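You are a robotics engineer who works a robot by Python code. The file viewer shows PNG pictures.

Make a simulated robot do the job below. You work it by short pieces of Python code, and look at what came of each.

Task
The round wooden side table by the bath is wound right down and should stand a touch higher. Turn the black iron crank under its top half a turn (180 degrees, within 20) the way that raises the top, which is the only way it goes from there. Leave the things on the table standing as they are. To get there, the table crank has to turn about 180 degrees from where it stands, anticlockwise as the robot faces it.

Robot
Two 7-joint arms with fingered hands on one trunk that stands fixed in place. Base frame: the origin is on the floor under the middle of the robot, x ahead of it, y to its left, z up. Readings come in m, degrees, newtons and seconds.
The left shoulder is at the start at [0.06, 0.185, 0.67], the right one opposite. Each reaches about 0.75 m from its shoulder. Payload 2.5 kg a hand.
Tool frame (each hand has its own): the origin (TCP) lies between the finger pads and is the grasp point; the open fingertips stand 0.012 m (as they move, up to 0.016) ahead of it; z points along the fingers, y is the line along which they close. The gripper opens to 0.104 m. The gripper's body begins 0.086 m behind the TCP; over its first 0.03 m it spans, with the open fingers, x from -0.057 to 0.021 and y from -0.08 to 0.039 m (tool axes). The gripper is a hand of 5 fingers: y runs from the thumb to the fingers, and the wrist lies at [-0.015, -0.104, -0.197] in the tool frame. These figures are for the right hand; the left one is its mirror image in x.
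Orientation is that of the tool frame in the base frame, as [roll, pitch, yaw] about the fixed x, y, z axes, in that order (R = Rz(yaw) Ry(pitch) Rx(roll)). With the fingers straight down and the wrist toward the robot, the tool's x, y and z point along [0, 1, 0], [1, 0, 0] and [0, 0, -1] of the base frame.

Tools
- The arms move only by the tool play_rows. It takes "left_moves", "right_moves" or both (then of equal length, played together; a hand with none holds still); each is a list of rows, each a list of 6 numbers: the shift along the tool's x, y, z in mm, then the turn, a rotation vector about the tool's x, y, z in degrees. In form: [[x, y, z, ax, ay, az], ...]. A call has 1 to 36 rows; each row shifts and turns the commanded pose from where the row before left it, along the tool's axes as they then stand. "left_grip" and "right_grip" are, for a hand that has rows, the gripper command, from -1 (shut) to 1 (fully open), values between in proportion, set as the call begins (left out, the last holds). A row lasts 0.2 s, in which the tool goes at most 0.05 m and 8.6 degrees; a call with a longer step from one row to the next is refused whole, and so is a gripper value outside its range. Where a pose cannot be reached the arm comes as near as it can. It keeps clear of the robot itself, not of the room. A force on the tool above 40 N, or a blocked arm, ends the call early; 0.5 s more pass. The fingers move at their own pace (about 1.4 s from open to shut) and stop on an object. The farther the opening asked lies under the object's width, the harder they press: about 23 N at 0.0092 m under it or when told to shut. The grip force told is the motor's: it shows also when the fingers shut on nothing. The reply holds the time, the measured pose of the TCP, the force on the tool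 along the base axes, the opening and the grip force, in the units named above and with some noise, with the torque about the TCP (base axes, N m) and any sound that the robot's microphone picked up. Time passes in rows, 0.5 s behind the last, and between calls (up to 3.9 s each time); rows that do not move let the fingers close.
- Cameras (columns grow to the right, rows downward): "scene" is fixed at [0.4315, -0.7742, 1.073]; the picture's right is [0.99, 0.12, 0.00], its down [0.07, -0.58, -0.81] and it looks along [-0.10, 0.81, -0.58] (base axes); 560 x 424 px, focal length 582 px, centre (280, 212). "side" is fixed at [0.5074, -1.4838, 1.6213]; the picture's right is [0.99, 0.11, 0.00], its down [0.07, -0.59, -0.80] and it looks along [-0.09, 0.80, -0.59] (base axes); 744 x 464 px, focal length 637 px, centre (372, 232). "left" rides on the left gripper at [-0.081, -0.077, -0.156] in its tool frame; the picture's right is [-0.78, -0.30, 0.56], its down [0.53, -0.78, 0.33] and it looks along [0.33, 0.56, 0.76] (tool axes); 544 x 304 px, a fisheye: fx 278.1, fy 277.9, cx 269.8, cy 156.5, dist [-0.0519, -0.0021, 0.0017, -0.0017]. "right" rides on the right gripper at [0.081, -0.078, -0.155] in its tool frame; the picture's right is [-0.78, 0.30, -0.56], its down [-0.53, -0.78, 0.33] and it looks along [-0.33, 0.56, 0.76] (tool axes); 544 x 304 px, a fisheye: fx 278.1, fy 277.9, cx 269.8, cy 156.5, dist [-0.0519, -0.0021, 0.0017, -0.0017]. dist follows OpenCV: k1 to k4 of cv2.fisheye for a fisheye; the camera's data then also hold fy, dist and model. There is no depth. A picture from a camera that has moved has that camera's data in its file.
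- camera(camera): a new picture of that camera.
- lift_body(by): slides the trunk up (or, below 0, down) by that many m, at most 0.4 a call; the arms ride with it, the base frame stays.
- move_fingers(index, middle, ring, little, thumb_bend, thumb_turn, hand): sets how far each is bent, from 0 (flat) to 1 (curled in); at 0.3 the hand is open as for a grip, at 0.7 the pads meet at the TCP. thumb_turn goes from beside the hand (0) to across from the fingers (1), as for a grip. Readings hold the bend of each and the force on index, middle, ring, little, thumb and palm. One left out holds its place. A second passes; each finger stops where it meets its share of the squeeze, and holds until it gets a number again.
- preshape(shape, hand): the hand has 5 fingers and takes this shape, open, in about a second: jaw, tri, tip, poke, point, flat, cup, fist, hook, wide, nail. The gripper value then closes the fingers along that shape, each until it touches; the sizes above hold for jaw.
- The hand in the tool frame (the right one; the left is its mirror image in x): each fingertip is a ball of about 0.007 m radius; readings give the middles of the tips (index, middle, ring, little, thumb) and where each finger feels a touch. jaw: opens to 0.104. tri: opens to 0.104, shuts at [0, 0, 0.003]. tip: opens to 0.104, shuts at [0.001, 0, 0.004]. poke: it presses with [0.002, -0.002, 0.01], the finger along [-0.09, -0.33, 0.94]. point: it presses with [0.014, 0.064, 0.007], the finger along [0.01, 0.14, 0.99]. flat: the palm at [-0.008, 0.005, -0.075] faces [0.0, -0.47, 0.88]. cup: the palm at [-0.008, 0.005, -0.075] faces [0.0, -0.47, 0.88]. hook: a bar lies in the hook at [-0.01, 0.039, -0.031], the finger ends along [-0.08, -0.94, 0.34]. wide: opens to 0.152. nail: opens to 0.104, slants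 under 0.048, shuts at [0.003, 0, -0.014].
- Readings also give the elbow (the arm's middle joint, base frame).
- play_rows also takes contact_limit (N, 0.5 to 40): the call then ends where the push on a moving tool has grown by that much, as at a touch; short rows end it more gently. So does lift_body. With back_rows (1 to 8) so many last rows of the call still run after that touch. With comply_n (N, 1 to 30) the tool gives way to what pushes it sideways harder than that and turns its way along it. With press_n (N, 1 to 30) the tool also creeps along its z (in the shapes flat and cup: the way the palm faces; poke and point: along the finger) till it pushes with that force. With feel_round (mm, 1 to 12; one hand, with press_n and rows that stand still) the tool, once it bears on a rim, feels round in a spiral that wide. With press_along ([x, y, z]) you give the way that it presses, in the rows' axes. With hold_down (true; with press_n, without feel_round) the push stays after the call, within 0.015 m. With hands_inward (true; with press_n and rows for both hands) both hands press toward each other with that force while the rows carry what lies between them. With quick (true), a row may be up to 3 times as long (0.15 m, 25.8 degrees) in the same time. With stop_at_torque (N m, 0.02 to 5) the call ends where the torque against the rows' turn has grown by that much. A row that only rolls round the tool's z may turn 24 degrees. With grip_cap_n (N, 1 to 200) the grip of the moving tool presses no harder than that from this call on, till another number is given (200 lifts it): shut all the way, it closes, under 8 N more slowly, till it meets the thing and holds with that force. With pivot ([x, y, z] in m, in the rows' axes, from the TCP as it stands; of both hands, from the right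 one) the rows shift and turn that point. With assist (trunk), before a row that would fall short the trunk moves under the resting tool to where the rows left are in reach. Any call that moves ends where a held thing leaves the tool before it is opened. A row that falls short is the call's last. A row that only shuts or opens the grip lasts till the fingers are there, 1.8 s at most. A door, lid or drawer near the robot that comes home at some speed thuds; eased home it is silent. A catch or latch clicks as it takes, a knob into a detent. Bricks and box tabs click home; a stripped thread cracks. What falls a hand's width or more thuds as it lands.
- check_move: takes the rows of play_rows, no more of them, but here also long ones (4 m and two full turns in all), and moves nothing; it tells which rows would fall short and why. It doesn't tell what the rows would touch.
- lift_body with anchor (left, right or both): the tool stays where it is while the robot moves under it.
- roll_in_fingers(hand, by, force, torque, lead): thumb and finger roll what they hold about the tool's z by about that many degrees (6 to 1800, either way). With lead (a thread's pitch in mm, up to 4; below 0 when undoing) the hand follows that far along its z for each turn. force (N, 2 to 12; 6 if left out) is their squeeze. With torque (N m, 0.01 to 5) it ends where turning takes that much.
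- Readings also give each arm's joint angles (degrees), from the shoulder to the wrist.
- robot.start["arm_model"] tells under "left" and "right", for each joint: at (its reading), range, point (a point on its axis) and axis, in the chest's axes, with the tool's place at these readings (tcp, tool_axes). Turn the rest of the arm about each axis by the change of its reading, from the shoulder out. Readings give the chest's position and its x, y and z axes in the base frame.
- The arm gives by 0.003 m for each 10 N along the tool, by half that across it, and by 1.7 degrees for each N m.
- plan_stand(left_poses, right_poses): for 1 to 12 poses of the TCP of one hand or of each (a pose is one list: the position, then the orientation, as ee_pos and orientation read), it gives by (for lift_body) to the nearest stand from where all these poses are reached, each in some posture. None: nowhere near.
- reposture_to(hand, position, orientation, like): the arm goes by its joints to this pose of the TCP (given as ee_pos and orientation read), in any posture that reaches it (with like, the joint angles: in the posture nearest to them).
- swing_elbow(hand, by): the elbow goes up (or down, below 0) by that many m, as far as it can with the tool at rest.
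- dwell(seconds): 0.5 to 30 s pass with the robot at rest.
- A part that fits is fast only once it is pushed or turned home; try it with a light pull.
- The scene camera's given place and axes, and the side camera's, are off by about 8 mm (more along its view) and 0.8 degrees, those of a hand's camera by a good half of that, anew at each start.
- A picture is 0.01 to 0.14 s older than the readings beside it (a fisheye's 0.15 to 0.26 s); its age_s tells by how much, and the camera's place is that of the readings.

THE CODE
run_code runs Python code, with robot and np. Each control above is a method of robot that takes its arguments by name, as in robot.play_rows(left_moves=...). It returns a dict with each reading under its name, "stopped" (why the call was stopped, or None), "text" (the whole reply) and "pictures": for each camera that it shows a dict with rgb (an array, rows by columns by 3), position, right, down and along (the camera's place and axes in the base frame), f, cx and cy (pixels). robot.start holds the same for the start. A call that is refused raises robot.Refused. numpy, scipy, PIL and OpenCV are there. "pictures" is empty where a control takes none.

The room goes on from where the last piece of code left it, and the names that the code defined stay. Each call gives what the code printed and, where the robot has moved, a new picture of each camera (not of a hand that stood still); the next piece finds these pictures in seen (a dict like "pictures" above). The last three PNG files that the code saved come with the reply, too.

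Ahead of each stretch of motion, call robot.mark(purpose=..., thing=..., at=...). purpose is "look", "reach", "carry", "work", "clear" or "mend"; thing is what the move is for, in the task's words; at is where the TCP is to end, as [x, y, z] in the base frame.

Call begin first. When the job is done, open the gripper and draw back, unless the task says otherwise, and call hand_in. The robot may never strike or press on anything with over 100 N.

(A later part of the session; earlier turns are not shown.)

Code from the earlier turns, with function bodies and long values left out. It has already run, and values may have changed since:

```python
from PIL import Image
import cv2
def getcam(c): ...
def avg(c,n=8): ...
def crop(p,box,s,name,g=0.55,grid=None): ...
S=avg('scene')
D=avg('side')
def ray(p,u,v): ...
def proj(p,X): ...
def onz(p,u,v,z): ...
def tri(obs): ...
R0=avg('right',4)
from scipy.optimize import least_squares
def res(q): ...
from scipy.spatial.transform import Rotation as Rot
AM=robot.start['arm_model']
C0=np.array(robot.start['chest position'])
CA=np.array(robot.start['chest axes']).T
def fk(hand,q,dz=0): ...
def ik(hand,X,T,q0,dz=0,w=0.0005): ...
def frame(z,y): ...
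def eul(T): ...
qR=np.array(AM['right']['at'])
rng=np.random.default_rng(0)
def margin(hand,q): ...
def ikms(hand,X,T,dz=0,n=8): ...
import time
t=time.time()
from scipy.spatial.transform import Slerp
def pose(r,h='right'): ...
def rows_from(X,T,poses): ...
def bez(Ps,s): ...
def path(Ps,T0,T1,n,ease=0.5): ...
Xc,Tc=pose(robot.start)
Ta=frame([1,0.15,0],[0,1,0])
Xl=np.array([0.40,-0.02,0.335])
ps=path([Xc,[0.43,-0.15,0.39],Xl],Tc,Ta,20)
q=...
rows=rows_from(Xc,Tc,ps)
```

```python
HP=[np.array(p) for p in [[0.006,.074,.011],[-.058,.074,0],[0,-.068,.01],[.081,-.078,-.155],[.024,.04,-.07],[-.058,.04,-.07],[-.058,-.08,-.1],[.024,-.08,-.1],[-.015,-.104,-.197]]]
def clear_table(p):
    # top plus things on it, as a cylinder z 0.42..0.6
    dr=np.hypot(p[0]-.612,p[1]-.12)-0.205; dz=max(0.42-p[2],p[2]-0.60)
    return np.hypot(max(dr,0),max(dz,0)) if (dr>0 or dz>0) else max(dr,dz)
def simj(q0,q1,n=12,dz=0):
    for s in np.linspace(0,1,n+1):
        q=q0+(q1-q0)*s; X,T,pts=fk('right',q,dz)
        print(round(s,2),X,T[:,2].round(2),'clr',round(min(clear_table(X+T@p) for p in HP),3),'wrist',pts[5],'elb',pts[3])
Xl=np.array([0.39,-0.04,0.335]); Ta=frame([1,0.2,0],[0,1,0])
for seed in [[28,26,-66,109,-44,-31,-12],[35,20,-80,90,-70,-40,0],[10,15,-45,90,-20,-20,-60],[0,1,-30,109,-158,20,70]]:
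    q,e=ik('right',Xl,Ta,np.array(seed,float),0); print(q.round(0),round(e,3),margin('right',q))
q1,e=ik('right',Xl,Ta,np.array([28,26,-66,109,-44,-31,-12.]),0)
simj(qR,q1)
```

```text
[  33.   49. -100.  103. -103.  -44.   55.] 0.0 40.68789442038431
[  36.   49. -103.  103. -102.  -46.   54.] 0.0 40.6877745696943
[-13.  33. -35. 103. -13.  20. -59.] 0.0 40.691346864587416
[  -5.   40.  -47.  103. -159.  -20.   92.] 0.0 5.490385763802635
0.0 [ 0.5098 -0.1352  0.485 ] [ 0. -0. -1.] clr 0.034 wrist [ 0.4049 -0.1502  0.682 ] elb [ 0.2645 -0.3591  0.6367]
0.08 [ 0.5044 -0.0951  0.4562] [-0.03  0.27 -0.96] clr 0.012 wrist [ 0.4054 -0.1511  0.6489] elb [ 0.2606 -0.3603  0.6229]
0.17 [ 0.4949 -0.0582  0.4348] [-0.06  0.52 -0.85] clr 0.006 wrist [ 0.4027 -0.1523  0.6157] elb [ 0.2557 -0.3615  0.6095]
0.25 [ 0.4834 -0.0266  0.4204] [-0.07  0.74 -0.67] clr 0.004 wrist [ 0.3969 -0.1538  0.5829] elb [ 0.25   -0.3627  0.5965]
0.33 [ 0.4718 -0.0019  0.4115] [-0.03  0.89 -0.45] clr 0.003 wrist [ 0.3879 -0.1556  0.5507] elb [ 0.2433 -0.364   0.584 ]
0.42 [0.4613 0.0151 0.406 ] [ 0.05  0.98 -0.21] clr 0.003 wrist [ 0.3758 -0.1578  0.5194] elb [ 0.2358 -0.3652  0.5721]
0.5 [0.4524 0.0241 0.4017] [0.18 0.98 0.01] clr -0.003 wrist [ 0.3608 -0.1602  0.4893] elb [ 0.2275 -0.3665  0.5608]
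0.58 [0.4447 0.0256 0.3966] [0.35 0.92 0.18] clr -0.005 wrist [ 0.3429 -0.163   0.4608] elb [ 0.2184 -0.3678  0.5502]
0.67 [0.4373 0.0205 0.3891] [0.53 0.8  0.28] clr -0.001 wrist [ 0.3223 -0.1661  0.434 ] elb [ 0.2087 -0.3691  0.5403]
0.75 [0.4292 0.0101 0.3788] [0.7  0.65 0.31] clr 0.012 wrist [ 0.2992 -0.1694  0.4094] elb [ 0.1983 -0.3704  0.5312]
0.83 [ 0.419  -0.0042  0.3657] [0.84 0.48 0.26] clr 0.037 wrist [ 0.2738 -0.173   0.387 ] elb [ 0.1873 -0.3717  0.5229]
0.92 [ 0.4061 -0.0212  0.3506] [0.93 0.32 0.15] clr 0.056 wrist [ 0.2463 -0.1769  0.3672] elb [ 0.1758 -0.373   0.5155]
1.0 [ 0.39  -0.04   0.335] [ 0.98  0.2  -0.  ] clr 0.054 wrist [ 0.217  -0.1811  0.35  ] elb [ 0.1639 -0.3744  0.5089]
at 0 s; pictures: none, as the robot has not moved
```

```python
Xl=np.array([0.395,-0.04,0.335]); Ta=frame([1,0.2,0],[0,1,0])
q1,e=ik('right',Xl,Ta,np.array([28,26,-66,109,-44,-31,-12.]),0)
n=26; ps=[]
for i in range(1,n+1):
    u=i/n; s=0.6*u+0.4*(3*u*u-2*u**3)
    X,T,_=fk('right',qR+(q1-qR)*s)
    Xb=bez([Xc,[0.455,-0.13,0.43],[0.40,-0.075,0.375],Xl],s)
    ps.append((Xb,T))
ps[-1]=(Xl,Ta)
q=qR.copy()
for X,T in ps:
    q,e=ik('right',X,T,q,0,0.002); _,_,pts=fk('right',q)
    print(X,q.round(0),round(e,2),'clr',round(min(clear_table(X+T@p) for p in HP),3),pts[3])
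rows=rows_from(Xc,Tc,ps)
print(np.linalg.norm(np.array(rows)[:,3:],axis=1).round(1))
print(robot.check_move(right_moves=rows)['text'])
```

```text
[ 0.507  -0.1356  0.4778] [  76.   47.  -72.  107. -126.   79. -118.] 0.0 clr 0.042 [ 0.256  -0.3672  0.6306]
[ 0.5023 -0.1348  0.4735] [  74.   49.  -70.  108. -124.   76. -115.] 0.0 clr 0.05 [ 0.2467 -0.3755  0.6256]
[ 0.4971 -0.1336  0.4686] [  72.   52.  -69.  109. -122.   72. -112.] 0.0 clr 0.051 [ 0.2363 -0.3838  0.6205]
[ 0.4915 -0.1321  0.4633] [  69.   54.  -67.  110. -120.   68. -108.] 0.0 clr 0.053 [ 0.2251 -0.3918  0.6155]
[ 0.4855 -0.1301  0.4576] [  65.   57.  -66.  110. -117.   64. -105.] 0.0 clr 0.055 [ 0.2135 -0.3993  0.6108]
[ 0.4792 -0.1277  0.4516] [  62.   59.  -64.  110. -113.   59. -101.] 0.0 clr 0.056 [ 0.2017 -0.4058  0.6064]
[ 0.4727 -0.1248  0.4453] [  58.   61.  -63.  110. -109.   54.  -98.] 0.0 clr 0.057 [ 0.1904 -0.4114  0.6022]
[ 0.4661 -0.1215  0.4387] [  55.   63.  -63.  109. -104.   49.  -94.] 0.0 clr 0.06 [ 0.1797 -0.4159  0.5982]
[ 0.4595 -0.1177  0.4319] [ 51.  64. -62. 109. -99.  44. -91.] 0.0 clr 0.064 [ 0.1701 -0.4193  0.594 ]
[ 0.4528 -0.1135  0.425 ] [ 47.  65. -62. 108. -93.  39. -89.] 0.0 clr 0.071 [ 0.1615 -0.4215  0.5893]
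[ 0.4463 -0.1089  0.418 ] [ 42.  66. -61. 108. -87.  35. -87.] 0.0 clr 0.079 [ 0.1539 -0.4226  0.5837]
[ 0.44  -0.104  0.411] [ 38.  66. -61. 107. -79.  31. -85.] 0.0 clr 0.085 [ 0.147  -0.4225  0.5768]
[ 0.4339 -0.0989  0.404 ] [ 33.  65. -60. 106. -72.  28. -85.] 0.0 clr 0.083 [ 0.1402 -0.4212  0.5681]
[ 0.4281 -0.0936  0.397 ] [ 28.  64. -58. 106. -64.  25. -85.] 0.0 clr 0.082 [ 0.133  -0.4187  0.5575]
[ 0.4228 -0.0882  0.3902] [ 22.  62. -55. 105. -56.  24. -84.] 0.0 clr 0.082 [ 0.1249 -0.4148  0.5454]
[ 0.4179 -0.0827  0.3836] [ 17.  60. -52. 105. -49.  23. -83.] 0.0 clr 0.082 [ 0.116  -0.4097  0.5326]
[ 0.4134 -0.0773  0.3772] [ 12.  57. -50. 105. -43.  22. -82.] 0.0 clr 0.082 [ 0.1065 -0.4034  0.5197]
[ 0.4094 -0.072   0.371 ] [  8.  55. -47. 105. -37.  21. -80.] 0.0 clr 0.083 [ 0.0967 -0.3961  0.5072]
[ 0.406  -0.0668  0.3652] [  4.  52. -45. 104. -33.  21. -78.] 0.0 clr 0.085 [ 0.087  -0.388   0.4956]
[ 0.4031 -0.0619  0.3596] [  1.  49. -43. 104. -28.  20. -75.] 0.0 clr 0.087 [ 0.0775 -0.3793  0.4849]
[ 0.4007 -0.0574  0.3545] [ -2.  46. -42. 104. -24.  20. -73.] 0.0 clr 0.09 [ 0.0683 -0.3702  0.4752]
[ 0.3988 -0.0531  0.3497] [ -5.  44. -40. 104. -20.  20. -70.] 0.0 clr 0.081 [ 0.0597 -0.3609  0.4667]
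[ 0.3973 -0.0492  0.3454] [ -7.  41. -39. 104. -17.  20. -68.] 0.0 clr 0.072 [ 0.0517 -0.3516  0.4592]
[ 0.3962 -0.0457  0.3415] [ -8.  39. -38. 103. -14.  20. -66.] 0.0 clr 0.064 [ 0.0445 -0.3425  0.4527]
[ 0.3955 -0.0426  0.338 ] [-10.  36. -37. 103. -11.  19. -64.] 0.0 clr 0.056 [ 0.0382 -0.3339  0.4473]
[ 0.395 -0.04   0.335] [-11.  34. -36. 103.  -9.  19. -62.] 0.0 clr 0.05 [ 0.0327 -0.3259  0.4428]
[ 5.   5.8  6.5  7.2  7.9  8.6  9.2  9.7 10.2 10.7 11.  11.3 11.5 11.6
 11.6 11.5 11.4 11.1 10.7 10.3  9.7  9.1  8.5  7.7  6.9  6.1]
every row is in reach
right fingertips at the last pose, as now bent (base frame): [[0.386, 0.017, 0.329], [0.386, 0.019, 0.346], [0.382, 0.018, 0.363], [0.364, 0.012, 0.378], [0.408, -0.097, 0.335]]
at 0 s; pictures: scene, side
```

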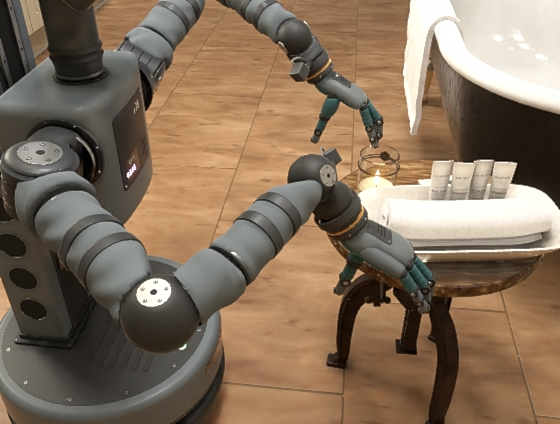

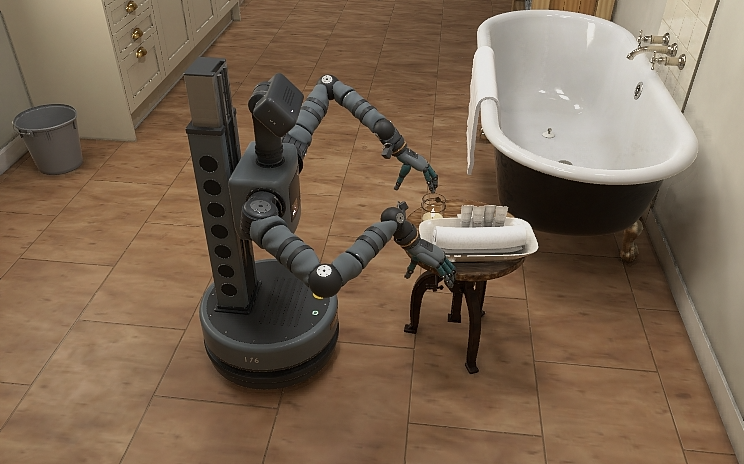

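```python
def handcam(X,T):
    p=dict(R0); Xs,Ts=pose(robot.start); P0=robot.start['pictures']['right']
    p['position']=X+T@Ts.T@(P0['position']-Xs)
    for k in ['right','down','along']: p[k]=T@Ts.T@P0[k]
    return p
def mk(Xl,Ta,seed,n):
    q1,e=ik('right',Xl,Ta,np.array(seed,float),0); ps=[]
    for i in range(1,n+1):
        u=i/n; s=0.8*u+0.2*(3*u*u-2*u**3)
        X,T,_=fk('right',qR+(q1-qR)*s)
        ps.append((bez([Xc,[0.455,-0.14,0.43],[0.40,-0.09,0.36],Xl],s),T))
    ps[-1]=(Xl,Ta); return ps,q1
Xl=np.array([0.40,-0.04,0.32]); Ta=frame([1,0.25,0],[0,1,-0.45])
ps,q1=mk(Xl,Ta,[20,30,-60,105,-40,-30,-40],32); print(q1)
q=qR.copy()
for i,(X,T) in enumerate(ps):
    q,e=ik('right',X,T,q,0,0.002); c=handcam(X,T)
    print(i,X,q.round(0),round(e,2),'clr',round(min(clear_table(X+T@p) for p in HP),3),'cam',c['position'].round(3),proj(c,[.53,.06,.3]).round(0))
rows=rows_from(Xc,Tc,ps)
print(np.linalg.norm(np.array(rows)[:,3:],axis=1).round(1))
```

```text
[ -2.6948  41.319  -47.0629 108.58   -42.8313  -0.6794 -41.9736]
0 [ 0.5069 -0.1364  0.4777] [  77.   46.  -72.  105. -124.   79. -121.] 0.0 clr 0.041 cam [ 0.435 -0.066  0.641] [ 83. 138.]
1 [ 0.5024 -0.1364  0.4735] [  75.   48.  -70.  104. -119.   76. -122.] 0.0 clr 0.046 cam [ 0.439 -0.079  0.645] [ 95. 139.]
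2 [ 0.4978 -0.1361  0.469 ] [  74.   49.  -69.  103. -115.   74. -123.] 0.0 clr 0.047 cam [ 0.444 -0.092  0.648] [108. 140.]
3 [ 0.493  -0.1356  0.4643] [  72.   51.  -67.  101. -110.   71. -124.] 0.0 clr 0.047 cam [ 0.449 -0.105  0.649] [121. 140.]
4 [ 0.4881 -0.1348  0.4594] [  70.   52.  -66.   99. -105.   70. -125.] 0.0 clr 0.046 cam [ 0.456 -0.119  0.648] [134. 140.]
5 [ 0.4832 -0.1338  0.4542] [  68.   53.  -64.   97.  -99.   68. -127.] 0.0 clr 0.046 cam [ 0.463 -0.134  0.645] [146. 138.]
6 [ 0.4781 -0.1325  0.449 ] [  65.   53.  -63.   95.  -94.   67. -128.] 0.0 clr 0.046 cam [ 0.47  -0.148  0.64 ] [158. 137.]
7 [ 0.4731 -0.1309  0.4435] [  63.   54.  -62.   92.  -89.   65. -128.] 0.0 clr 0.047 cam [ 0.478 -0.163  0.633] [169. 134.]
8 [ 0.468  -0.129   0.4379] [  60.   54.  -61.   90.  -84.   65. -129.] 0.0 clr 0.05 cam [ 0.485 -0.178  0.623] [179. 131.]
9 [ 0.4629 -0.1268  0.4322] [  57.   54.  -60.   87.  -79.   64. -129.] 0.0 clr 0.055 cam [ 0.492 -0.192  0.61 ] [188. 127.]
10 [ 0.4579 -0.1243  0.4263] [  54.   54.  -59.   85.  -74.   64. -129.] 0.0 clr 0.06 cam [ 0.498 -0.206  0.596] [196. 122.]
11 [ 0.453  -0.1216  0.4204] [  51.   53.  -58.   83.  -69.   63. -129.] 0.0 clr 0.067 cam [ 0.502 -0.219  0.578] [202. 117.]
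12 [ 0.4482 -0.1186  0.4145] [  48.   53.  -57.   81.  -64.   63. -128.] 0.0 clr 0.074 cam [ 0.506 -0.231  0.559] [207. 112.]
13 [ 0.4435 -0.1154  0.4085] [  45.   53.  -56.   80.  -60.   62. -127.] 0.0 clr 0.081 cam [ 0.507 -0.242  0.538] [210. 108.]
14 [ 0.4389 -0.1119  0.4025] [  42.   52.  -56.   79.  -55.   61. -125.] 0.0 clr 0.088 cam [ 0.506 -0.252  0.515] [211. 104.]
15 [ 0.4345 -0.1083  0.3965] [  38.   52.  -55.   78.  -51.   60. -123.] 0.0 clr 0.095 cam [ 0.504 -0.26   0.492] [210. 101.]
16 [ 0.4303 -0.1044  0.3905] [  35.   52.  -54.   78.  -47.   59. -121.] 0.0 clr 0.102 cam [ 0.498 -0.267  0.468] [209.  98.]
17 [ 0.4264 -0.1004  0.3846] [  31.   51.  -54.   78.  -43.   57. -119.] 0.0 clr 0.102 cam [ 0.491 -0.271  0.443] [205.  98.]
18 [ 0.4227 -0.0962  0.3788] [  28.   51.  -53.   79.  -40.   55. -116.] 0.0 clr 0.1 cam [ 0.481 -0.275  0.419] [202.  99.]
19 [ 0.4192 -0.0919  0.3732] [  25.   51.  -53.   80.  -36.   53. -113.] 0.0 clr 0.097 cam [ 0.469 -0.276  0.396] [197. 101.]
20 [ 0.416  -0.0875  0.3676] [  22.   51.  -53.   82.  -32.   50. -110.] 0.0 clr 0.095 cam [ 0.455 -0.275  0.374] [193. 106.]
21 [ 0.4131 -0.0831  0.3622] [  18.   50.  -52.   84.  -29.   47. -107.] 0.0 clr 0.093 cam [ 0.44  -0.273  0.354] [190. 112.]
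22 [ 0.4105 -0.0785  0.357 ] [  15.   50.  -52.   86.  -26.   43. -104.] 0.0 clr 0.091 cam [ 0.423 -0.269  0.336] [187. 119.]
23 [ 0.4082 -0.074   0.352 ] [  13.   50.  -52.   88.  -22.   39. -102.] 0.0 clr 0.09 cam [ 0.405 -0.263  0.32 ] [186. 127.]
24 [ 0.4061 -0.0695  0.3471] [ 10.  49. -51.  91. -19.  35. -99.] 0.0 clr 0.089 cam [ 0.387 -0.256  0.307] [186. 136.]
25 [ 0.4044 -0.065   0.3425] [  7.  49. -51.  94. -16.  30. -96.] 0.0 clr 0.09 cam [ 0.369 -0.248  0.296] [188. 144.]
26 [ 0.403  -0.0606  0.3382] [  5.  48. -50.  96. -14.  25. -94.] 0.0 clr 0.091 cam [ 0.35  -0.238  0.287] [191. 153.]
27 [ 0.4019 -0.0562  0.334 ] [  3.  47. -50.  99. -11.  20. -91.] 0.0 clr 0.094 cam [ 0.333 -0.227  0.281] [196. 161.]
28 [ 0.401  -0.052   0.3301] [  1.  46. -49. 102.  -8.  15. -89.] 0.0 clr 0.097 cam [ 0.317 -0.216  0.278] [202. 169.]
29 [ 0.4004 -0.0478  0.3265] [ -0.  45. -48. 104.  -6.  10. -87.] 0.0 clr 0.1 cam [ 0.301 -0.204  0.276] [209. 176.]
30 [ 0.4001 -0.0438  0.3231] [ -2.  43. -47. 106.  -4.   5. -85.] 0.0 clr 0.093 cam [ 0.287 -0.192  0.277] [216. 181.]
31 [ 0.4  -0.04  0.32] [ -3.  41. -46. 109.  -2.  -0. -83.] 0.0 clr 0.088 cam [ 0.275 -0.18   0.279] [225. 186.]
[4.7 5.1 5.4 5.7 5.9 6.2 6.4 6.6 6.8 7.  7.2 7.4 7.5 7.7 7.8 7.9 7.9 8.
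 8.  8.  7.9 7.9 7.8 7.7 7.6 7.5 7.3 7.1 6.9 6.7 6.4 6.2]
at 0 s; pictures: none, as the robot has not moved
```

```python
print(robot.check_move(right_moves=rows)['text'])
robot.mark(purpose='reach',thing='table crank',at=ps[22][0].tolist())
r=robot.play_rows(right_moves=rows[:23])
print(r['text'])
Xcmd,Tcmd=ps[22]
R1=avg('right',6)
crop(R1,(90,30,330,200),4,'a.png',0.55,20)
```

```text
every row is in reach
right fingertips at the last pose, as now bent (base frame): [[0.39, 0.009, 0.29], [0.389, 0.017, 0.305], [0.383, 0.023, 0.321], [0.363, 0.023, 0.335], [0.414, -0.092, 0.345]]
time_s: 5.2
left_ee_pos: [0.4452, 0.254, 0.5192]
left_orientation: [-179.9, 0.2, 89.9]
left_force: [0.1, 0.0, 0.1]
left_ft_torque: [0.03, -0.01, 0.0]
left_grip_width: 0.104
left_gripper_force: 0.1
left_shape: jaw
left_bend: [0.3, 0.3, 0.3, 0.3, 0.3, 0.97]
left_finger forces: [0.0, 0.0, 0.0, 0.0, 0.0, 0.0]
left_fingertips: [[-0.0058, 0.0581, 0.0035], [0.0104, 0.0589, 0.0045], [0.0271, 0.0592, 0.0], [0.0425, 0.0573, -0.0184], [0.0, -0.058, 0.0023]]
left_joint angles: [-29.5, 118.0, 28.6, 120.5, 77.7, -49.9, 57.1]
left_elbow: [0.1404, 0.4203, 0.7791]
right_ee_pos: [0.4103, -0.0789, 0.358]
right_orientation: [-63.6, 15.4, -21.1]
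right_force: [1.3, 0.7, -0.3]
right_ft_torque: [0.02, 0.0, 0.03]
right_grip_width: 0.1037
right_gripper_force: 0.0
right_shape: jaw
right_bend: [0.3, 0.3, 0.3, 0.3, 0.3, 0.97]
right_finger forces: [0.0, 0.0, 0.0, 0.0, 0.1, 0.0]
right_fingertips: [[0.0061, 0.0587, 0.0035], [-0.0113, 0.0591, 0.004], [-0.0285, 0.0591, -0.0005], [-0.0429, 0.0561, -0.0187], [0.0003, -0.0583, 0.002]]
right_joint angles: [14.4, 50.2, -50.7, 87.0, -26.7, 42.2, -103.5]
right_elbow: [0.1162, -0.3829, 0.4951]
right joints allow a turn about the tool's z of: [60.0, -70.0]
trunk travel left (down, up): [-0.225, 0.625]
chest position: [0.0014, 0.0018, 0.6708]
chest axes: [[1.0, 0.0, -0.0027], [0.0, 1.0, -0.0003], [0.0027, 0.0003, 1.0]]
at 5 s; pictures: scene, right, side, a.png
```

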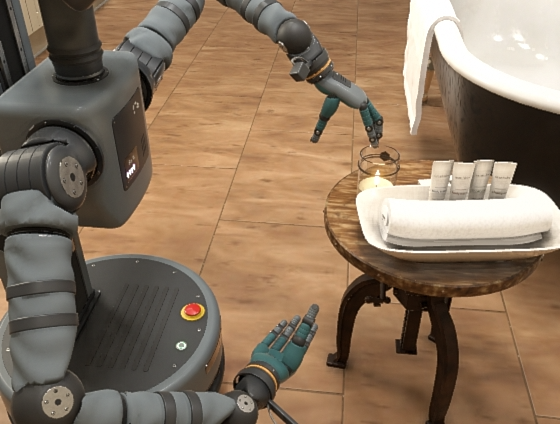

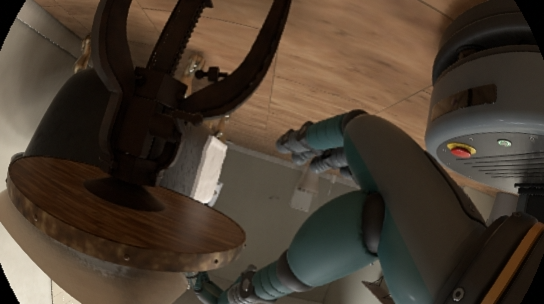

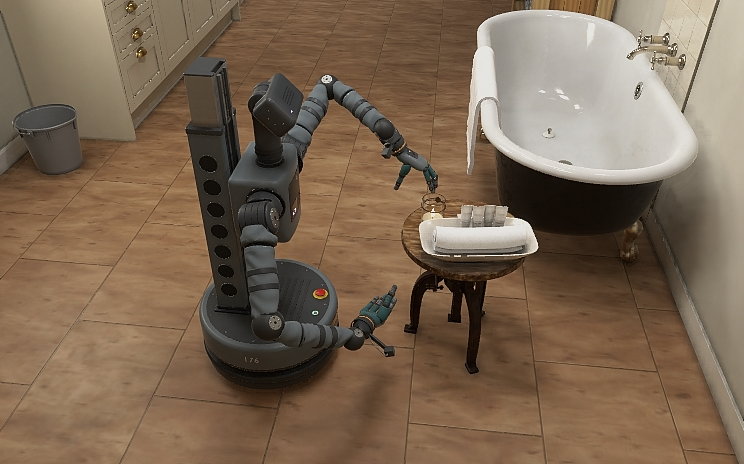

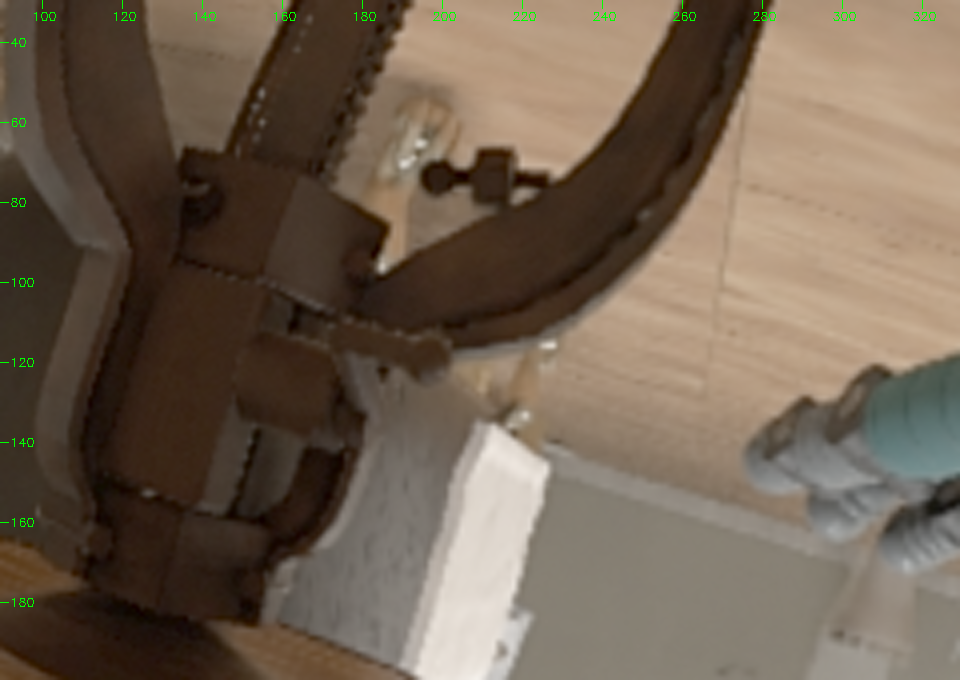

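```python
def rect(p,target,f=1400,W=1000,H=900,g=0.5,name=None,gain=1.0):
    a=np.array(target)-p['position'];a/=np.linalg.norm(a)
    rt=np.cross(a,[0,0,1]);rt/=np.linalg.norm(rt);dn=np.cross(a,rt)
    u,v=np.meshgrid(np.arange(W),np.arange(H))
    d=a+((u-W/2)/f)[...,None]*rt+((v-H/2)/f)[...,None]*dn
    c=np.stack([d@p['right'],d@p['down'],d@p['along']],-1)
    if p.get('model')=='fisheye':
        rr=np.hypot(c[...,0],c[...,1])+1e-9;t=np.arctan2(rr,c[...,2]);k=p['dist']
        td=t*(1+k[0]*t**2+k[1]*t**4+k[2]*t**6+k[3]*t**8)
        mx=p['cx']+p['f']*td*c[...,0]/rr;my=p['cy']+p['fy']*td*c[...,1]/rr
    else:
        mx=p['cx']+p['f']*c[...,0]/c[...,2];my=p['cy']+p['f']*c[...,1]/c[...,2]
    src=(np.clip(p['rgb']*gain/255.,0,1)**g*255).astype(np.float32)
    im=np.clip(cv2.remap(src,mx.astype(np.float32),my.astype(np.float32),cv2.INTER_CUBIC),0,255).astype(np.uint8)
    v=dict(position=p['position'],right=rt,down=dn,along=a,f=f,cx=W/2,cy=H/2,rgb=im)
    if name: Image.fromarray(im).save(name)
    return v
R1=avg('right',12)
V1=rect(R1,[.54,.06,.29],1700,name='a.png',gain=2.0,g=0.6)
S1=avg('scene',12);D1=avg('side',12)
crop(S1,(345,260,445,340),10,'b.png',0.5,10)
print(tri([(R1,199,73.5),(S1,387,300)]),tri([(R1,199,73.5),(D1,441,287)]))
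print(tri([(R1,213,73),(S1,376.5,300)]),tri([(R1,213,73),(D1,434,287)]))
```

```text
(array([0.5488, 0.114 , 0.2254]), [np.float64(0.004571604778437503), np.float64(0.0045716047784372495)]) (array([0.5572, 0.1241, 0.2204]), [np.float64(0.00031393042299527094), np.float64(0.00031393042299516)])
(array([0.5289, 0.119 , 0.218 ]), [np.float64(0.005329353110519743), np.float64(0.00532935311051983)]) (array([0.5355, 0.1274, 0.2141]), [np.float64(0.0012557410021931121), np.float64(0.0012557410021930657)])
at 5 s; pictures: a.png, b.png
```

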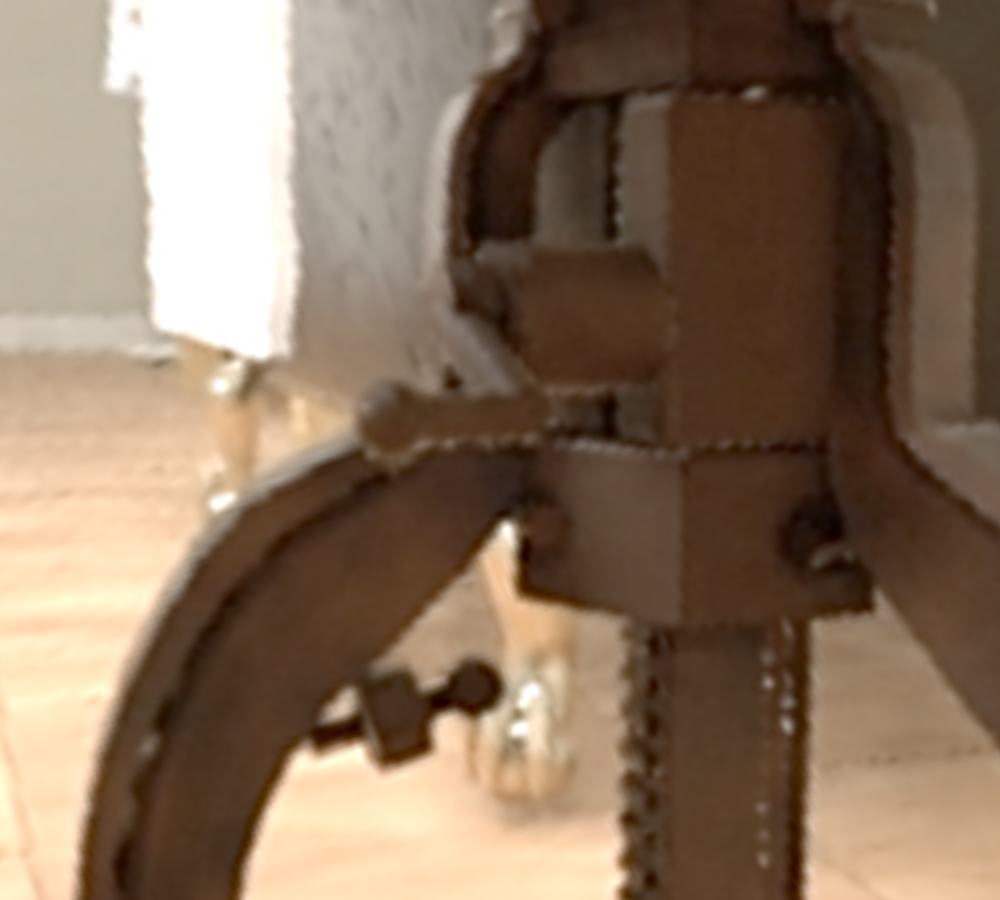

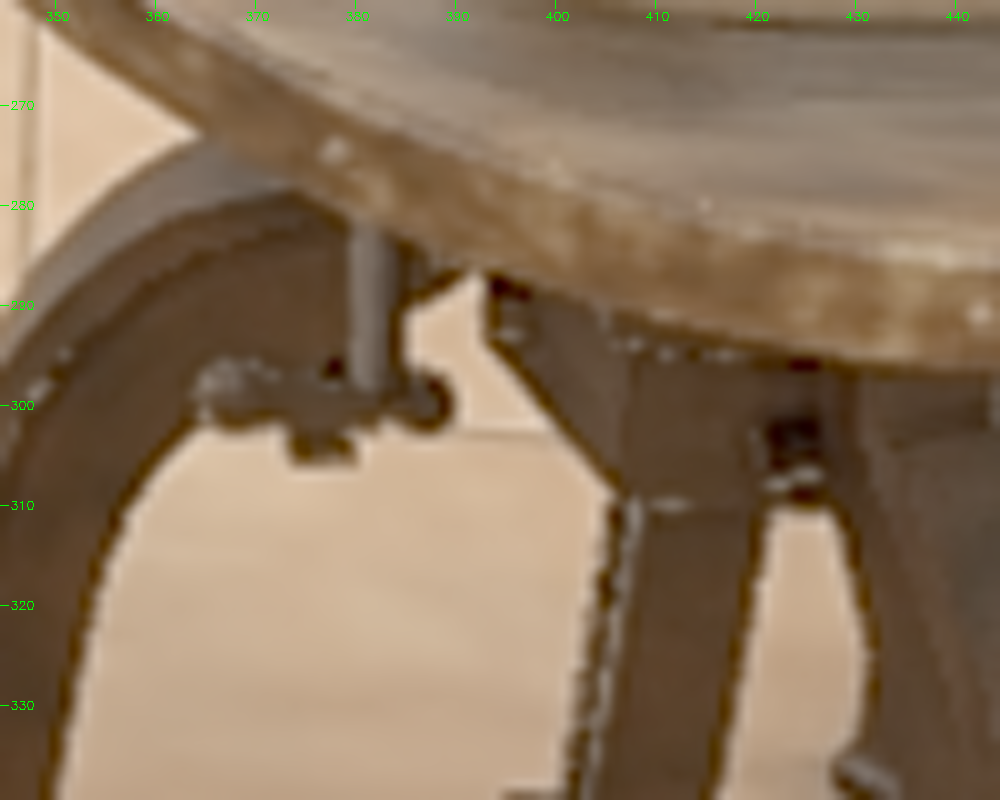

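```python
print('ball',tri([(V1,391,416),(S1,367,298.5)]),tri([(V1,391,416),(D1,426,285.5)]))
print('root',tri([(V1,525,415),(S1,381.7,299.5)]),tri([(V1,525,415),(D1,435.7,286)]))
for y in [0.06,0.08,0.1,0.12]:
    def ony(p,u,v,y):
        o,d=ray(p,u,v); return o+d*(y-o[1])/d[1]
    print(y,'hub',ony(V1,480,290,y),'cyl',ony(V1,600,315,y))
print('collar corner',tri([(V1,683,620),(S1,407,309.5)]),tri([(V1,520,590),(S1,393,294)]))
crop(D1,(415,265,465,305),18,'b.png',0.5,5)
V1b=rect(R1,[.54,.05,.305],3500,name='a.png',gain=3.0,g=0.8)
```

```text
ball (array([0.5025, 0.0322, 0.3027]), [np.float64(0.005700449440201392), np.float64(0.0057004494402013205)]) (array([0.508 , 0.0325, 0.3013]), [np.float64(0.00038828744880100284), np.float64(0.0003882874488010808)])
root (array([0.5295, 0.033 , 0.3021]), [np.float64(0.0055090682585742096), np.float64(0.005509068258574354)]) (array([0.5373, 0.0366, 0.2995]), [np.float64(0.0007990854444074629), np.float64(0.000799085444407216)])
0.06 hub [0.5356 0.06   0.3231] cyl [0.5624 0.06   0.3176]
0.08 hub [0.5427 0.08   0.3224] cyl [0.5711 0.08   0.3165]
0.1 hub [0.5498 0.1    0.3216] cyl [0.5798 0.1    0.3154]
0.12 hub [0.5569 0.12   0.3209] cyl [0.5885 0.12   0.3143]
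collar corner (array([0.5823, 0.066 , 0.2505]), [np.float64(0.0032771805038563366), np.float64(0.003277180503856243)]) (array([0.5576, 0.1059, 0.2511]), [np.float64(0.004299067714914711), np.float64(0.004299067714914905)])
at 5 s; pictures: b.png, a.png
```

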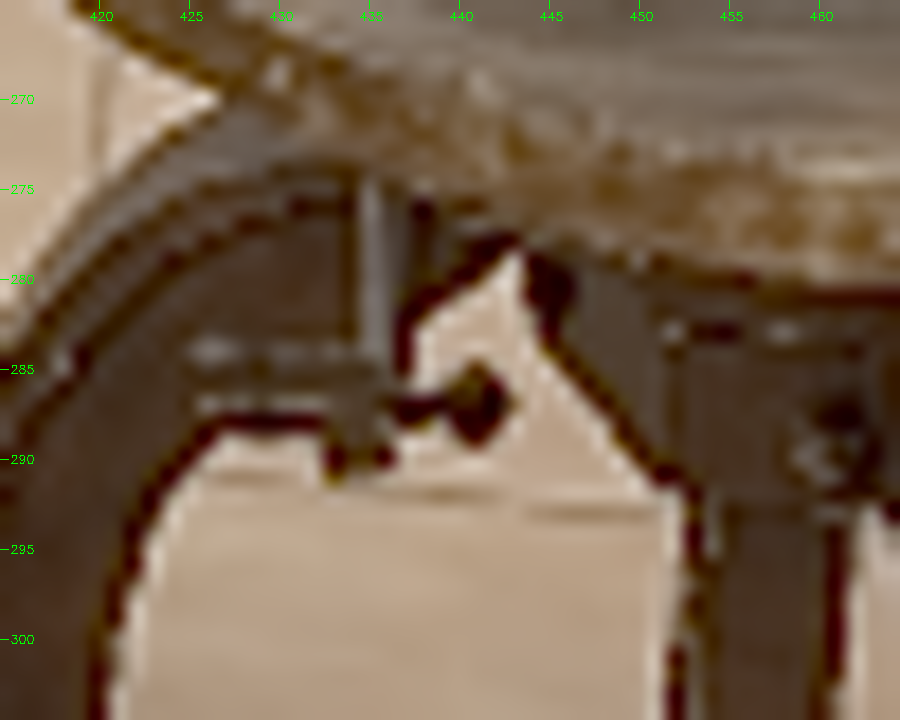

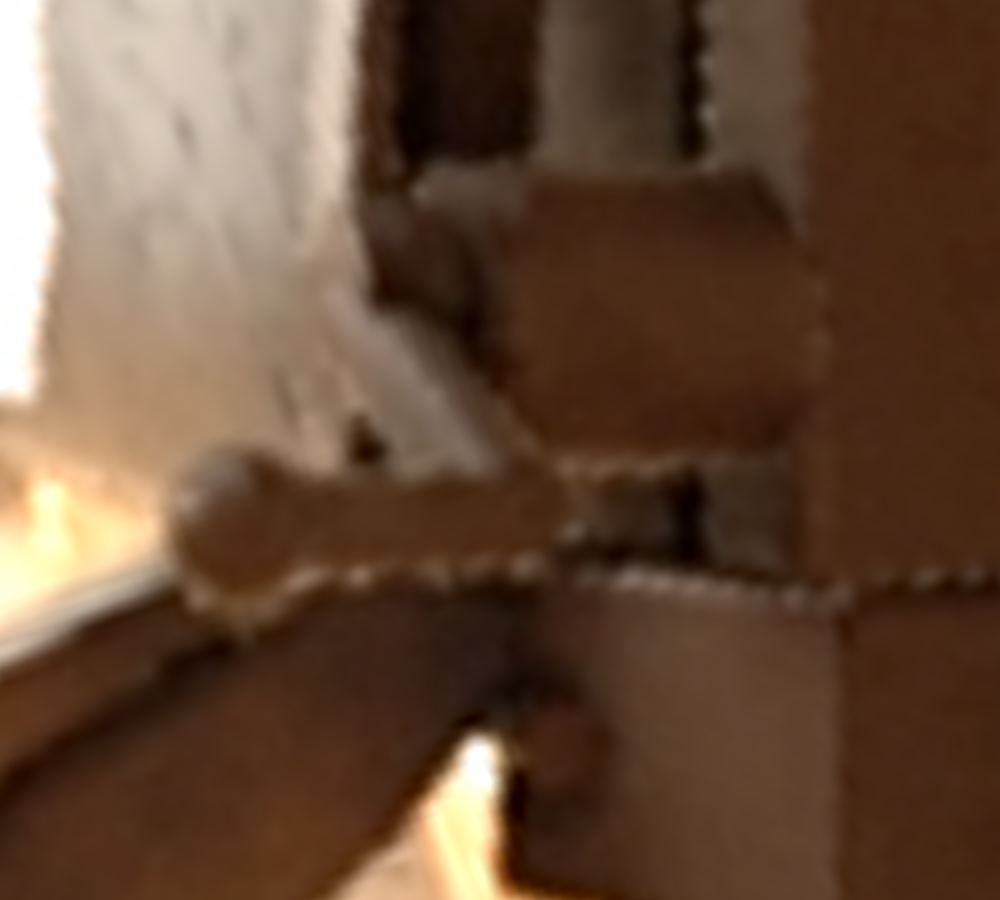

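```python
# hand model: spheres in tool frame (shut on the ball)
def seg(a,b,r,n=4): return [(np.array(a)*(1-s)+np.array(b)*s,r) for s in np.linspace(0,1,n)]
def handmodel(w=0.013):
    H=[]; o=(w-0.007)/0.052
    for x,dz in [(0.008,0),(-0.011,0),(-0.028,-0.004),(-0.045,-0.016)]:
        mcp=(x*1.05,0.028,-0.062+dz*.4); pip=(x,0.040+0.024*o,-0.022-0.012*o+dz*.7); tip=(x,w,0.004+dz)
        H+=seg(mcp,pip,0.011)+seg(pip,tip,0.008)
    for x in [-0.041,-0.018,0.005]: H+=seg((x,-0.035,-0.112),(x,0.022,-0.07),0.018)
    tj=(0,-0.032-0.024*o,-0.035)
    H+=seg((0.003,-0.033,-0.09),tj,0.016)+seg(tj,(0,-w,0.003),0.009)
    H+=seg((-0.015,-0.066,-0.147),(-0.015,-0.104,-0.197),0.042,3)
    H+=[(np.array([0.085,-0.085,-0.165]),0.03)]
    return np.array([h[0] for h in H]),np.array([h[1] for h in H])
TC=np.array([.612,.12]); ZU=0.424
legdir=np.array([0.449,0.138])-TC; legdir/=np.linalg.norm(legdir); legn=np.array([-legdir[1],legdir[0]])
def onleg(p,u,v,off=0.0):
    o,d=ray(p,u,v); t=(off-(o[:2]-TC)@legn)/(d[:2]@legn); X=o+d*t
    return np.array([(X[:2]-TC)@legdir,X[2]])
prof=np.array([onleg(V1,u,v) for u,v in [(75,890),(110,700),(170,570),(250,485),(350,432),(440,405),(440,280),(435,150),(470,80),(500,40)]]);print(prof)
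from matplotlib.path import Path
poly=np.vstack([[prof[0][0]+.005,0],prof,[0,prof[-1][1]],[0,0]])
def dpoly(P):
    a=poly[:-1];b=poly[1:];ab=b-a
    t=np.clip(((P[:,None]-a)*ab).sum(-1)/(ab*ab).sum(-1),0,1)
    d=np.linalg.norm(P[:,None]-a-t[...,None]*ab,axis=-1).min(1)
    return np.where(Path(poly).contains_points(P),0,d)
def clr(X,T,H):
    W=X+H[0]@T.T
    dr=np.hypot(W[:,0]-TC[0],W[:,1]-TC[1])-0.2; dz=ZU-W[:,2]
    top=np.where((dr>0)|(dz>0),np.hypot(np.maximum(dr,0),np.maximum(dz,0)),np.maximum(dr,dz))-H[1]
    dl=np.hypot(dpoly(np.c_[(W[:,:2]-TC)@legdir,W[:,2]]),np.maximum(np.abs((W[:,:2]-TC)@legn)-0.012,0))-H[1]
    return top.min(),dl.min()
HS=handmodel()
def Tgrip(phi,beta,gam,ax=np.array([1.,0,0])):
    T0=frame(ax,[0,np.cos(np.radians(phi)),np.sin(np.radians(phi))])
    return T0@Rot.from_euler('yx',[-beta,gam],degrees=True).as_matrix()
hub=np.array([.507,.08,.32]); rad=0.05
def hp(th): return hub+rad*np.array([0,np.cos(np.radians(th)),np.sin(np.radians(th))])
for phi0,phi1,beta,gam,dz in [(70,-110,12,12,0),(70,-110,12,12,-.1),(45,-135,12,15,0),(45,-135,12,20,-.05),(20,-100,15,15,0),(100,-80,18,12,-.1),(20,-160,10,20,-.05)]:
    print('---',phi0,phi1,beta,gam,dz, Tgrip(0,beta,gam).T@[1,0,0])
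    q=np.array([15,25,-55,90,-20,10,-40.])
    for s in np.linspace(0,1,7):
        X=hp(200-180*s);T=Tgrip(phi0+(phi1-phi0)*s,beta,gam)
        q,e=ik('right',X,T,q,dz,0.002)
        print(int(180*s),q.round(0),round(e,2),np.round(clr(X,T,HS),3))
```

```text
[[0.1543 0.1768]
 [0.1447 0.2235]
 [0.1298 0.2545]
 [0.1103 0.2744]
 [0.0859 0.2865]
 [0.0635 0.2926]
 [0.0634 0.3231]
 [0.0645 0.3544]
 [0.0558 0.3711]
 [0.0483 0.3807]]
Traceback (most recent call last):
  File "code14", line 21, in <module>
    from matplotlib.path import Path
ModuleNotFoundError: No module named 'matplotlib'
at 5 s; pictures: none, as the robot has not moved
```

```python
poly=np.vstack([[prof[0][0]+.005,0],prof,[0,prof[-1][1]],[0,0]])
def dpoly(P):
    c=(poly*1000).astype(np.float32).reshape(-1,1,2)
    return np.array([max(0,-cv2.pointPolygonTest(c,(float(p[0]*1000),float(p[1]*1000)),True))/1000 for p in P])
def clr(X,T,H):
    W=X+H[0]@T.T
    dr=np.hypot(W[:,0]-TC[0],W[:,1]-TC[1])-0.2; dz=ZU-W[:,2]
    top=np.where((dr>0)|(dz>0),np.hypot(np.maximum(dr,0),np.maximum(dz,0)),np.maximum(dr,dz))-H[1]
    dl=np.hypot(dpoly(np.c_[(W[:,:2]-TC)@legdir,W[:,2]]),np.maximum(np.abs((W[:,:2]-TC)@legn)-0.012,0))-H[1]
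    return top.min(),dl.min()
HS=handmodel()
def Tgrip(phi,beta,gam,ax=np.array([1.,0,0])):
    T0=frame(ax,[0,np.cos(np.radians(phi)),np.sin(np.radians(phi))])
    return T0@Rot.from_euler('yx',[-beta,gam],degrees=True).as_matrix()
hub=np.array([.507,.08,.32]); rad=0.05
def hp(th): return hub+rad*np.array([0,np.cos(np.radians(th)),np.sin(np.radians(th))])
for phi0,phi1,beta,gam,dz in [(70,-110,12,12,0),(70,-110,12,12,-.1),(45,-135,12,15,0),(45,-135,12,20,-.05),(20,-100,15,15,0),(100,-80,18,12,-.1),(20,-160,10,20,-.05)]:
    print('---',phi0,phi1,beta,gam,dz, Tgrip(0,beta,gam).T@[1,0,0])
    q=np.array([15,25,-55,90,-20,10,-40.])
    for s in np.linspace(0,1,7):
        X=hp(200-180*s);T=Tgrip(phi0+(phi1-phi0)*s,beta,gam)
        q,e=ik('right',X,T,q,dz,0.002)
        print(int(180*s),q.round(0),round(e,2),np.round(clr(X,T,HS),3))
```

```text
--- 70 -110 12 12 0 [0.2034 0.2079 0.9568]
0 [ 25. -21. -43.   9.  43.  84. -52.] 0.95 [0.05  0.064]
30 [ 28. -20. -48.   4.  38.  83. -74.] 1.76 [0.023 0.055]
60 [  30.  -20.  -52.    4.   35.   75. -100.] 4.72 [0.016 0.047]
90 [  33.  -21.  -86.    7.   73.   65. -133.] 7.23 [0.016 0.043]
120 [  -4.  -21.  -23.   84.  -18.  -12. -146.] 0.01 [0.023 0.031]
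150 [   2.  -21.  -34.   78.  -53.  -32. -131.] 0.0 [0.024 0.025]
180 [  14.  -21.  -47.   63.  -61.  -54. -133.] 0.0 [0.038 0.008]
--- 70 -110 12 12 -0.1 [0.2034 0.2079 0.9568]
0 [  1. -21. -20.  65.  13.  51. -61.] 0.0 [0.05  0.064]
30 [ -3. -16. -22.  82.   1.  31. -76.] 0.0 [0.023 0.055]
60 [ -4. -12. -25.  95. -12.   8. -88.] 0.0 [0.016 0.047]
90 [   1.   -8.  -33.  102.  -21.  -17. -101.] 0.0 [0.016 0.043]
120 [   8.   -9.  -41.  103.  -27.  -41. -118.] 0.0 [0.023 0.031]
150 [  15.  -13.  -48.   96.  -36.  -59. -134.] 0.0 [0.024 0.025]
180 [  21.  -17.  -55.   83.  -44.  -73. -148.] 0.0 [0.038 0.008]
--- 45 -135 12 15 0 [0.2008 0.2588 0.9448]
0 [ 16. -19. -20.  26.  10.  69. -73.] 0.01 [0.047 0.053]
30 [  2. -13. -21.  59.  -2.  39. -93.] 0.0 [0.035 0.05 ]
60 [  -3.  -13.  -21.   76.  -15.   15. -109.] 0.0 [0.028 0.048]
90 [  -4.  -16.  -24.   85.  -31.   -7. -124.] 0.0 [0.029 0.042]
120 [  -2.  -21.  -28.   83.  -50.  -24. -135.] 0.0 [0.017 0.029]
150 [   6.  -21.  -39.   73.  -65.  -45. -138.] 0.0 [0.024 0.022]
180 [  22.  -21.  -60.   53.  -60.  -68. -142.] 0.0 [0.039 0.007]
--- 45 -135 12 20 -0.05 [0.1954 0.342  0.9192]
0 [  1. -21. -17.  60.   8.  45. -80.] 0.0 [0.045 0.049]
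30 [ -4. -19. -18.  75.  -5.  27. -98.] 0.0 [0.035 0.047]
60 [  -7.  -20.  -19.   86.  -19.    8. -113.] 0.0 [0.029 0.044]
90 [  -6.  -21.  -24.   91.  -37.  -10. -124.] 0.0 [0.031 0.04 ]
120 [  -2.  -21.  -32.   90.  -53.  -28. -134.] 0.0 [0.02  0.028]
150 [   5.  -21.  -40.   81.  -64.  -45. -145.] 0.0 [0.028 0.019]
180 [  14.  -21.  -49.   68.  -69.  -61. -156.] 0.0 [0.045 0.004]
--- 20 -100 15 15 0 [0.25   0.2588 0.933 ]
0 [ 12. -16. -20.  35.   2.  58. -92.] 0.01 [0.06  0.037]
30 [   2.  -12.  -21.   61.   -6.   35. -104.] 0.0 [0.047 0.045]
60 [  -2.  -11.  -22.   75.  -15.   16. -114.] 0.0 [0.032 0.047]
90 [  -3.  -14.  -24.   82.  -25.   -1. -124.] 0.0 [0.03  0.042]
120 [  -3.  -19.  -26.   83.  -38.  -13. -134.] 0.0 [0.022 0.03 ]
150 [   1.  -21.  -31.   77.  -56.  -25. -132.] 0.0 [0.027 0.024]
180 [   8.  -21.  -39.   67.  -66.  -39. -132.] 0.0 [0.043 0.006]
--- 100 -80 18 12 -0.1 [0.3023 0.2079 0.9303]
0 [ 10. -21. -36.  55.  49.  71. -59.] 0.0 [0.062 0.062]
30 [  7. -14. -37.  66.  40.  58. -82.] 0.0 [0.025 0.064]
60 [   4.   -9.  -35.   79.   31.   39. -103.] 0.0 [0.003 0.049]
90 [   0.  -10.  -32.   89.   20.   15. -121.] 0.0 [0.005 0.039]
120 [  -1.  -15.  -30.   96.    3.   -7. -135.] 0.0 [0.016 0.028]
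150 [   0.  -19.  -31.   97.  -16.  -27. -146.] 0.0 [0.036 0.023]
180 [   5.  -21.  -37.   93.  -35.  -44. -153.] 0.0 [0.043 0.004]
--- 20 -160 10 20 -0.05 [0.1632 0.342  0.9254]
0 [ -3. -21. -14.  68.  -8.  32. -90.] 0.0 [0.055 0.036]
30 [  -7.  -20.  -17.   82.  -22.   13. -105.] 0.0 [0.049 0.042]
60 [  -7.  -19.  -22.   91.  -35.   -7. -119.] 0.0 [0.044 0.047]
90 [  -5.  -20.  -28.   93.  -48.  -25. -134.] 0.0 [0.023 0.038]
120 [   1.  -21.  -36.   88.  -62.  -42. -146.] 0.0 [0.017 0.028]
150 [  10.  -21.  -46.   76.  -70.  -58. -157.] 0.0 [0.03  0.018]
180 [  21.  -21.  -59.   59.  -69.  -74. -168.] 0.0 [0.043 0.011]
at 5 s; pictures: none, as the robot has not moved
```

```python
def plan(phi0,phi1,beta,gam):
    T0=Tgrip(phi0,beta,gam); Xs=hp(200)-np.array([0.06,0.01,0])
    ps=path([Xcmd,Xs],Tcmd,T0,10,0)+path([Xs,hp(200)],T0,T0,2,0)
    ps+=[(hp(200-180*s),Tgrip(phi0+(phi1-phi0)*s,beta,gam)) for s in np.linspace(0,1,19)[1:]]
    return ps
for prm in [(45,-135,12,15),(45,-135,12,5),(30,-120,12,10),(20,-100,15,15),(20,-100,15,5),(10,-80,15,10),(60,-120,15,5)]:
    pp=plan(*prm)
    rr=robot.check_move(right_moves=rows_from(Xcmd,Tcmd,pp))
    print(prm,rr['text'].split('\n')[0])
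    print('   ',robot.plan_stand(right_poses=[list(X)+list(eul(T)) for X,T in pp[12::2]])['text'], np.array([clr(X,T,HS) for X,T in pp[12:]]).min(0))
```

```text
(45, -135, 12, 15) right hand would fall short: row 8, 9, 10, 11, 12, 13, 22, 23, 24, 25, 26, 27, 28, 29, 30 (row 8: the arm would meet the robot's body; short by 0.009 m and 9.0 degrees; the last pose is in reach with the trunk moved by -0.05 m; with assist the robot looks for a place from which the rows are in reach)
    by: -0.1 [0.0168 0.0073]
(45, -135, 12, 5) right hand would fall short: row 9, 10, 12, 13, 22, 23, 24, 25, 26, 27, 28, 29, 30 (row 9: the arm would meet the robot's body; short by 0.006 m and 6.0 degrees; the last pose is in reach with the trunk moved by -0.1 m; with assist the robot looks for a place from which the rows are in reach)
    by: -0.2 [0.0101 0.0157]
(30, -120, 12, 10) right hand would fall short: row 9, 10, 22, 23, 24, 25, 26, 27, 28, 29, 30 (row 9: the arm would meet the robot's body; short by 0.008 m and 7.0 degrees; another posture of the arm reaches the last pose; with assist the robot looks for a place from which the rows are in reach)
    by: -0.1 [0.0147 0.009 ]
(20, -100, 15, 15) right hand would fall short: row 9, 10, 12, 22, 23, 24, 25, 26, 27, 28, 29, 30 (row 9: the arm would meet the robot's body; short by 0.01 m and 8.0 degrees; another posture of the arm reaches the last pose; with assist the robot looks for a place from which the rows are in reach)
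    by: -0.1 [0.0218 0.0057]
(20, -100, 15, 5) right hand would fall short: row 10, 30 (row 10: the arm would meet the robot's body; short by 0.009 m and 7.0 degrees; another posture of the arm reaches the last pose; with assist the robot looks for a place from which the rows are in reach)
    by: -0.1 [0.0155 0.0129]
(10, -80, 15, 10) right hand would fall short: row 24 (row 24: the arm would meet the robot's body; short by 0.008 m and 4.0 degrees; another posture of the arm reaches the last pose; with assist the robot looks for a place from which the rows are in reach)
    by: -0.1 [0.0228 0.0058]
(60, -120, 15, 5) right hand would fall short: row 8, 9, 10, 11, 12, 13, 14 (row 8: the arm is stretched; short by 0.009 m and 9.0 degrees; another posture of the arm reaches the last pose; with assist the robot looks for a place from which the rows are in reach)
    by: -0.1 [0.0143 0.0146]
at 5 s; pictures: scene, side
```

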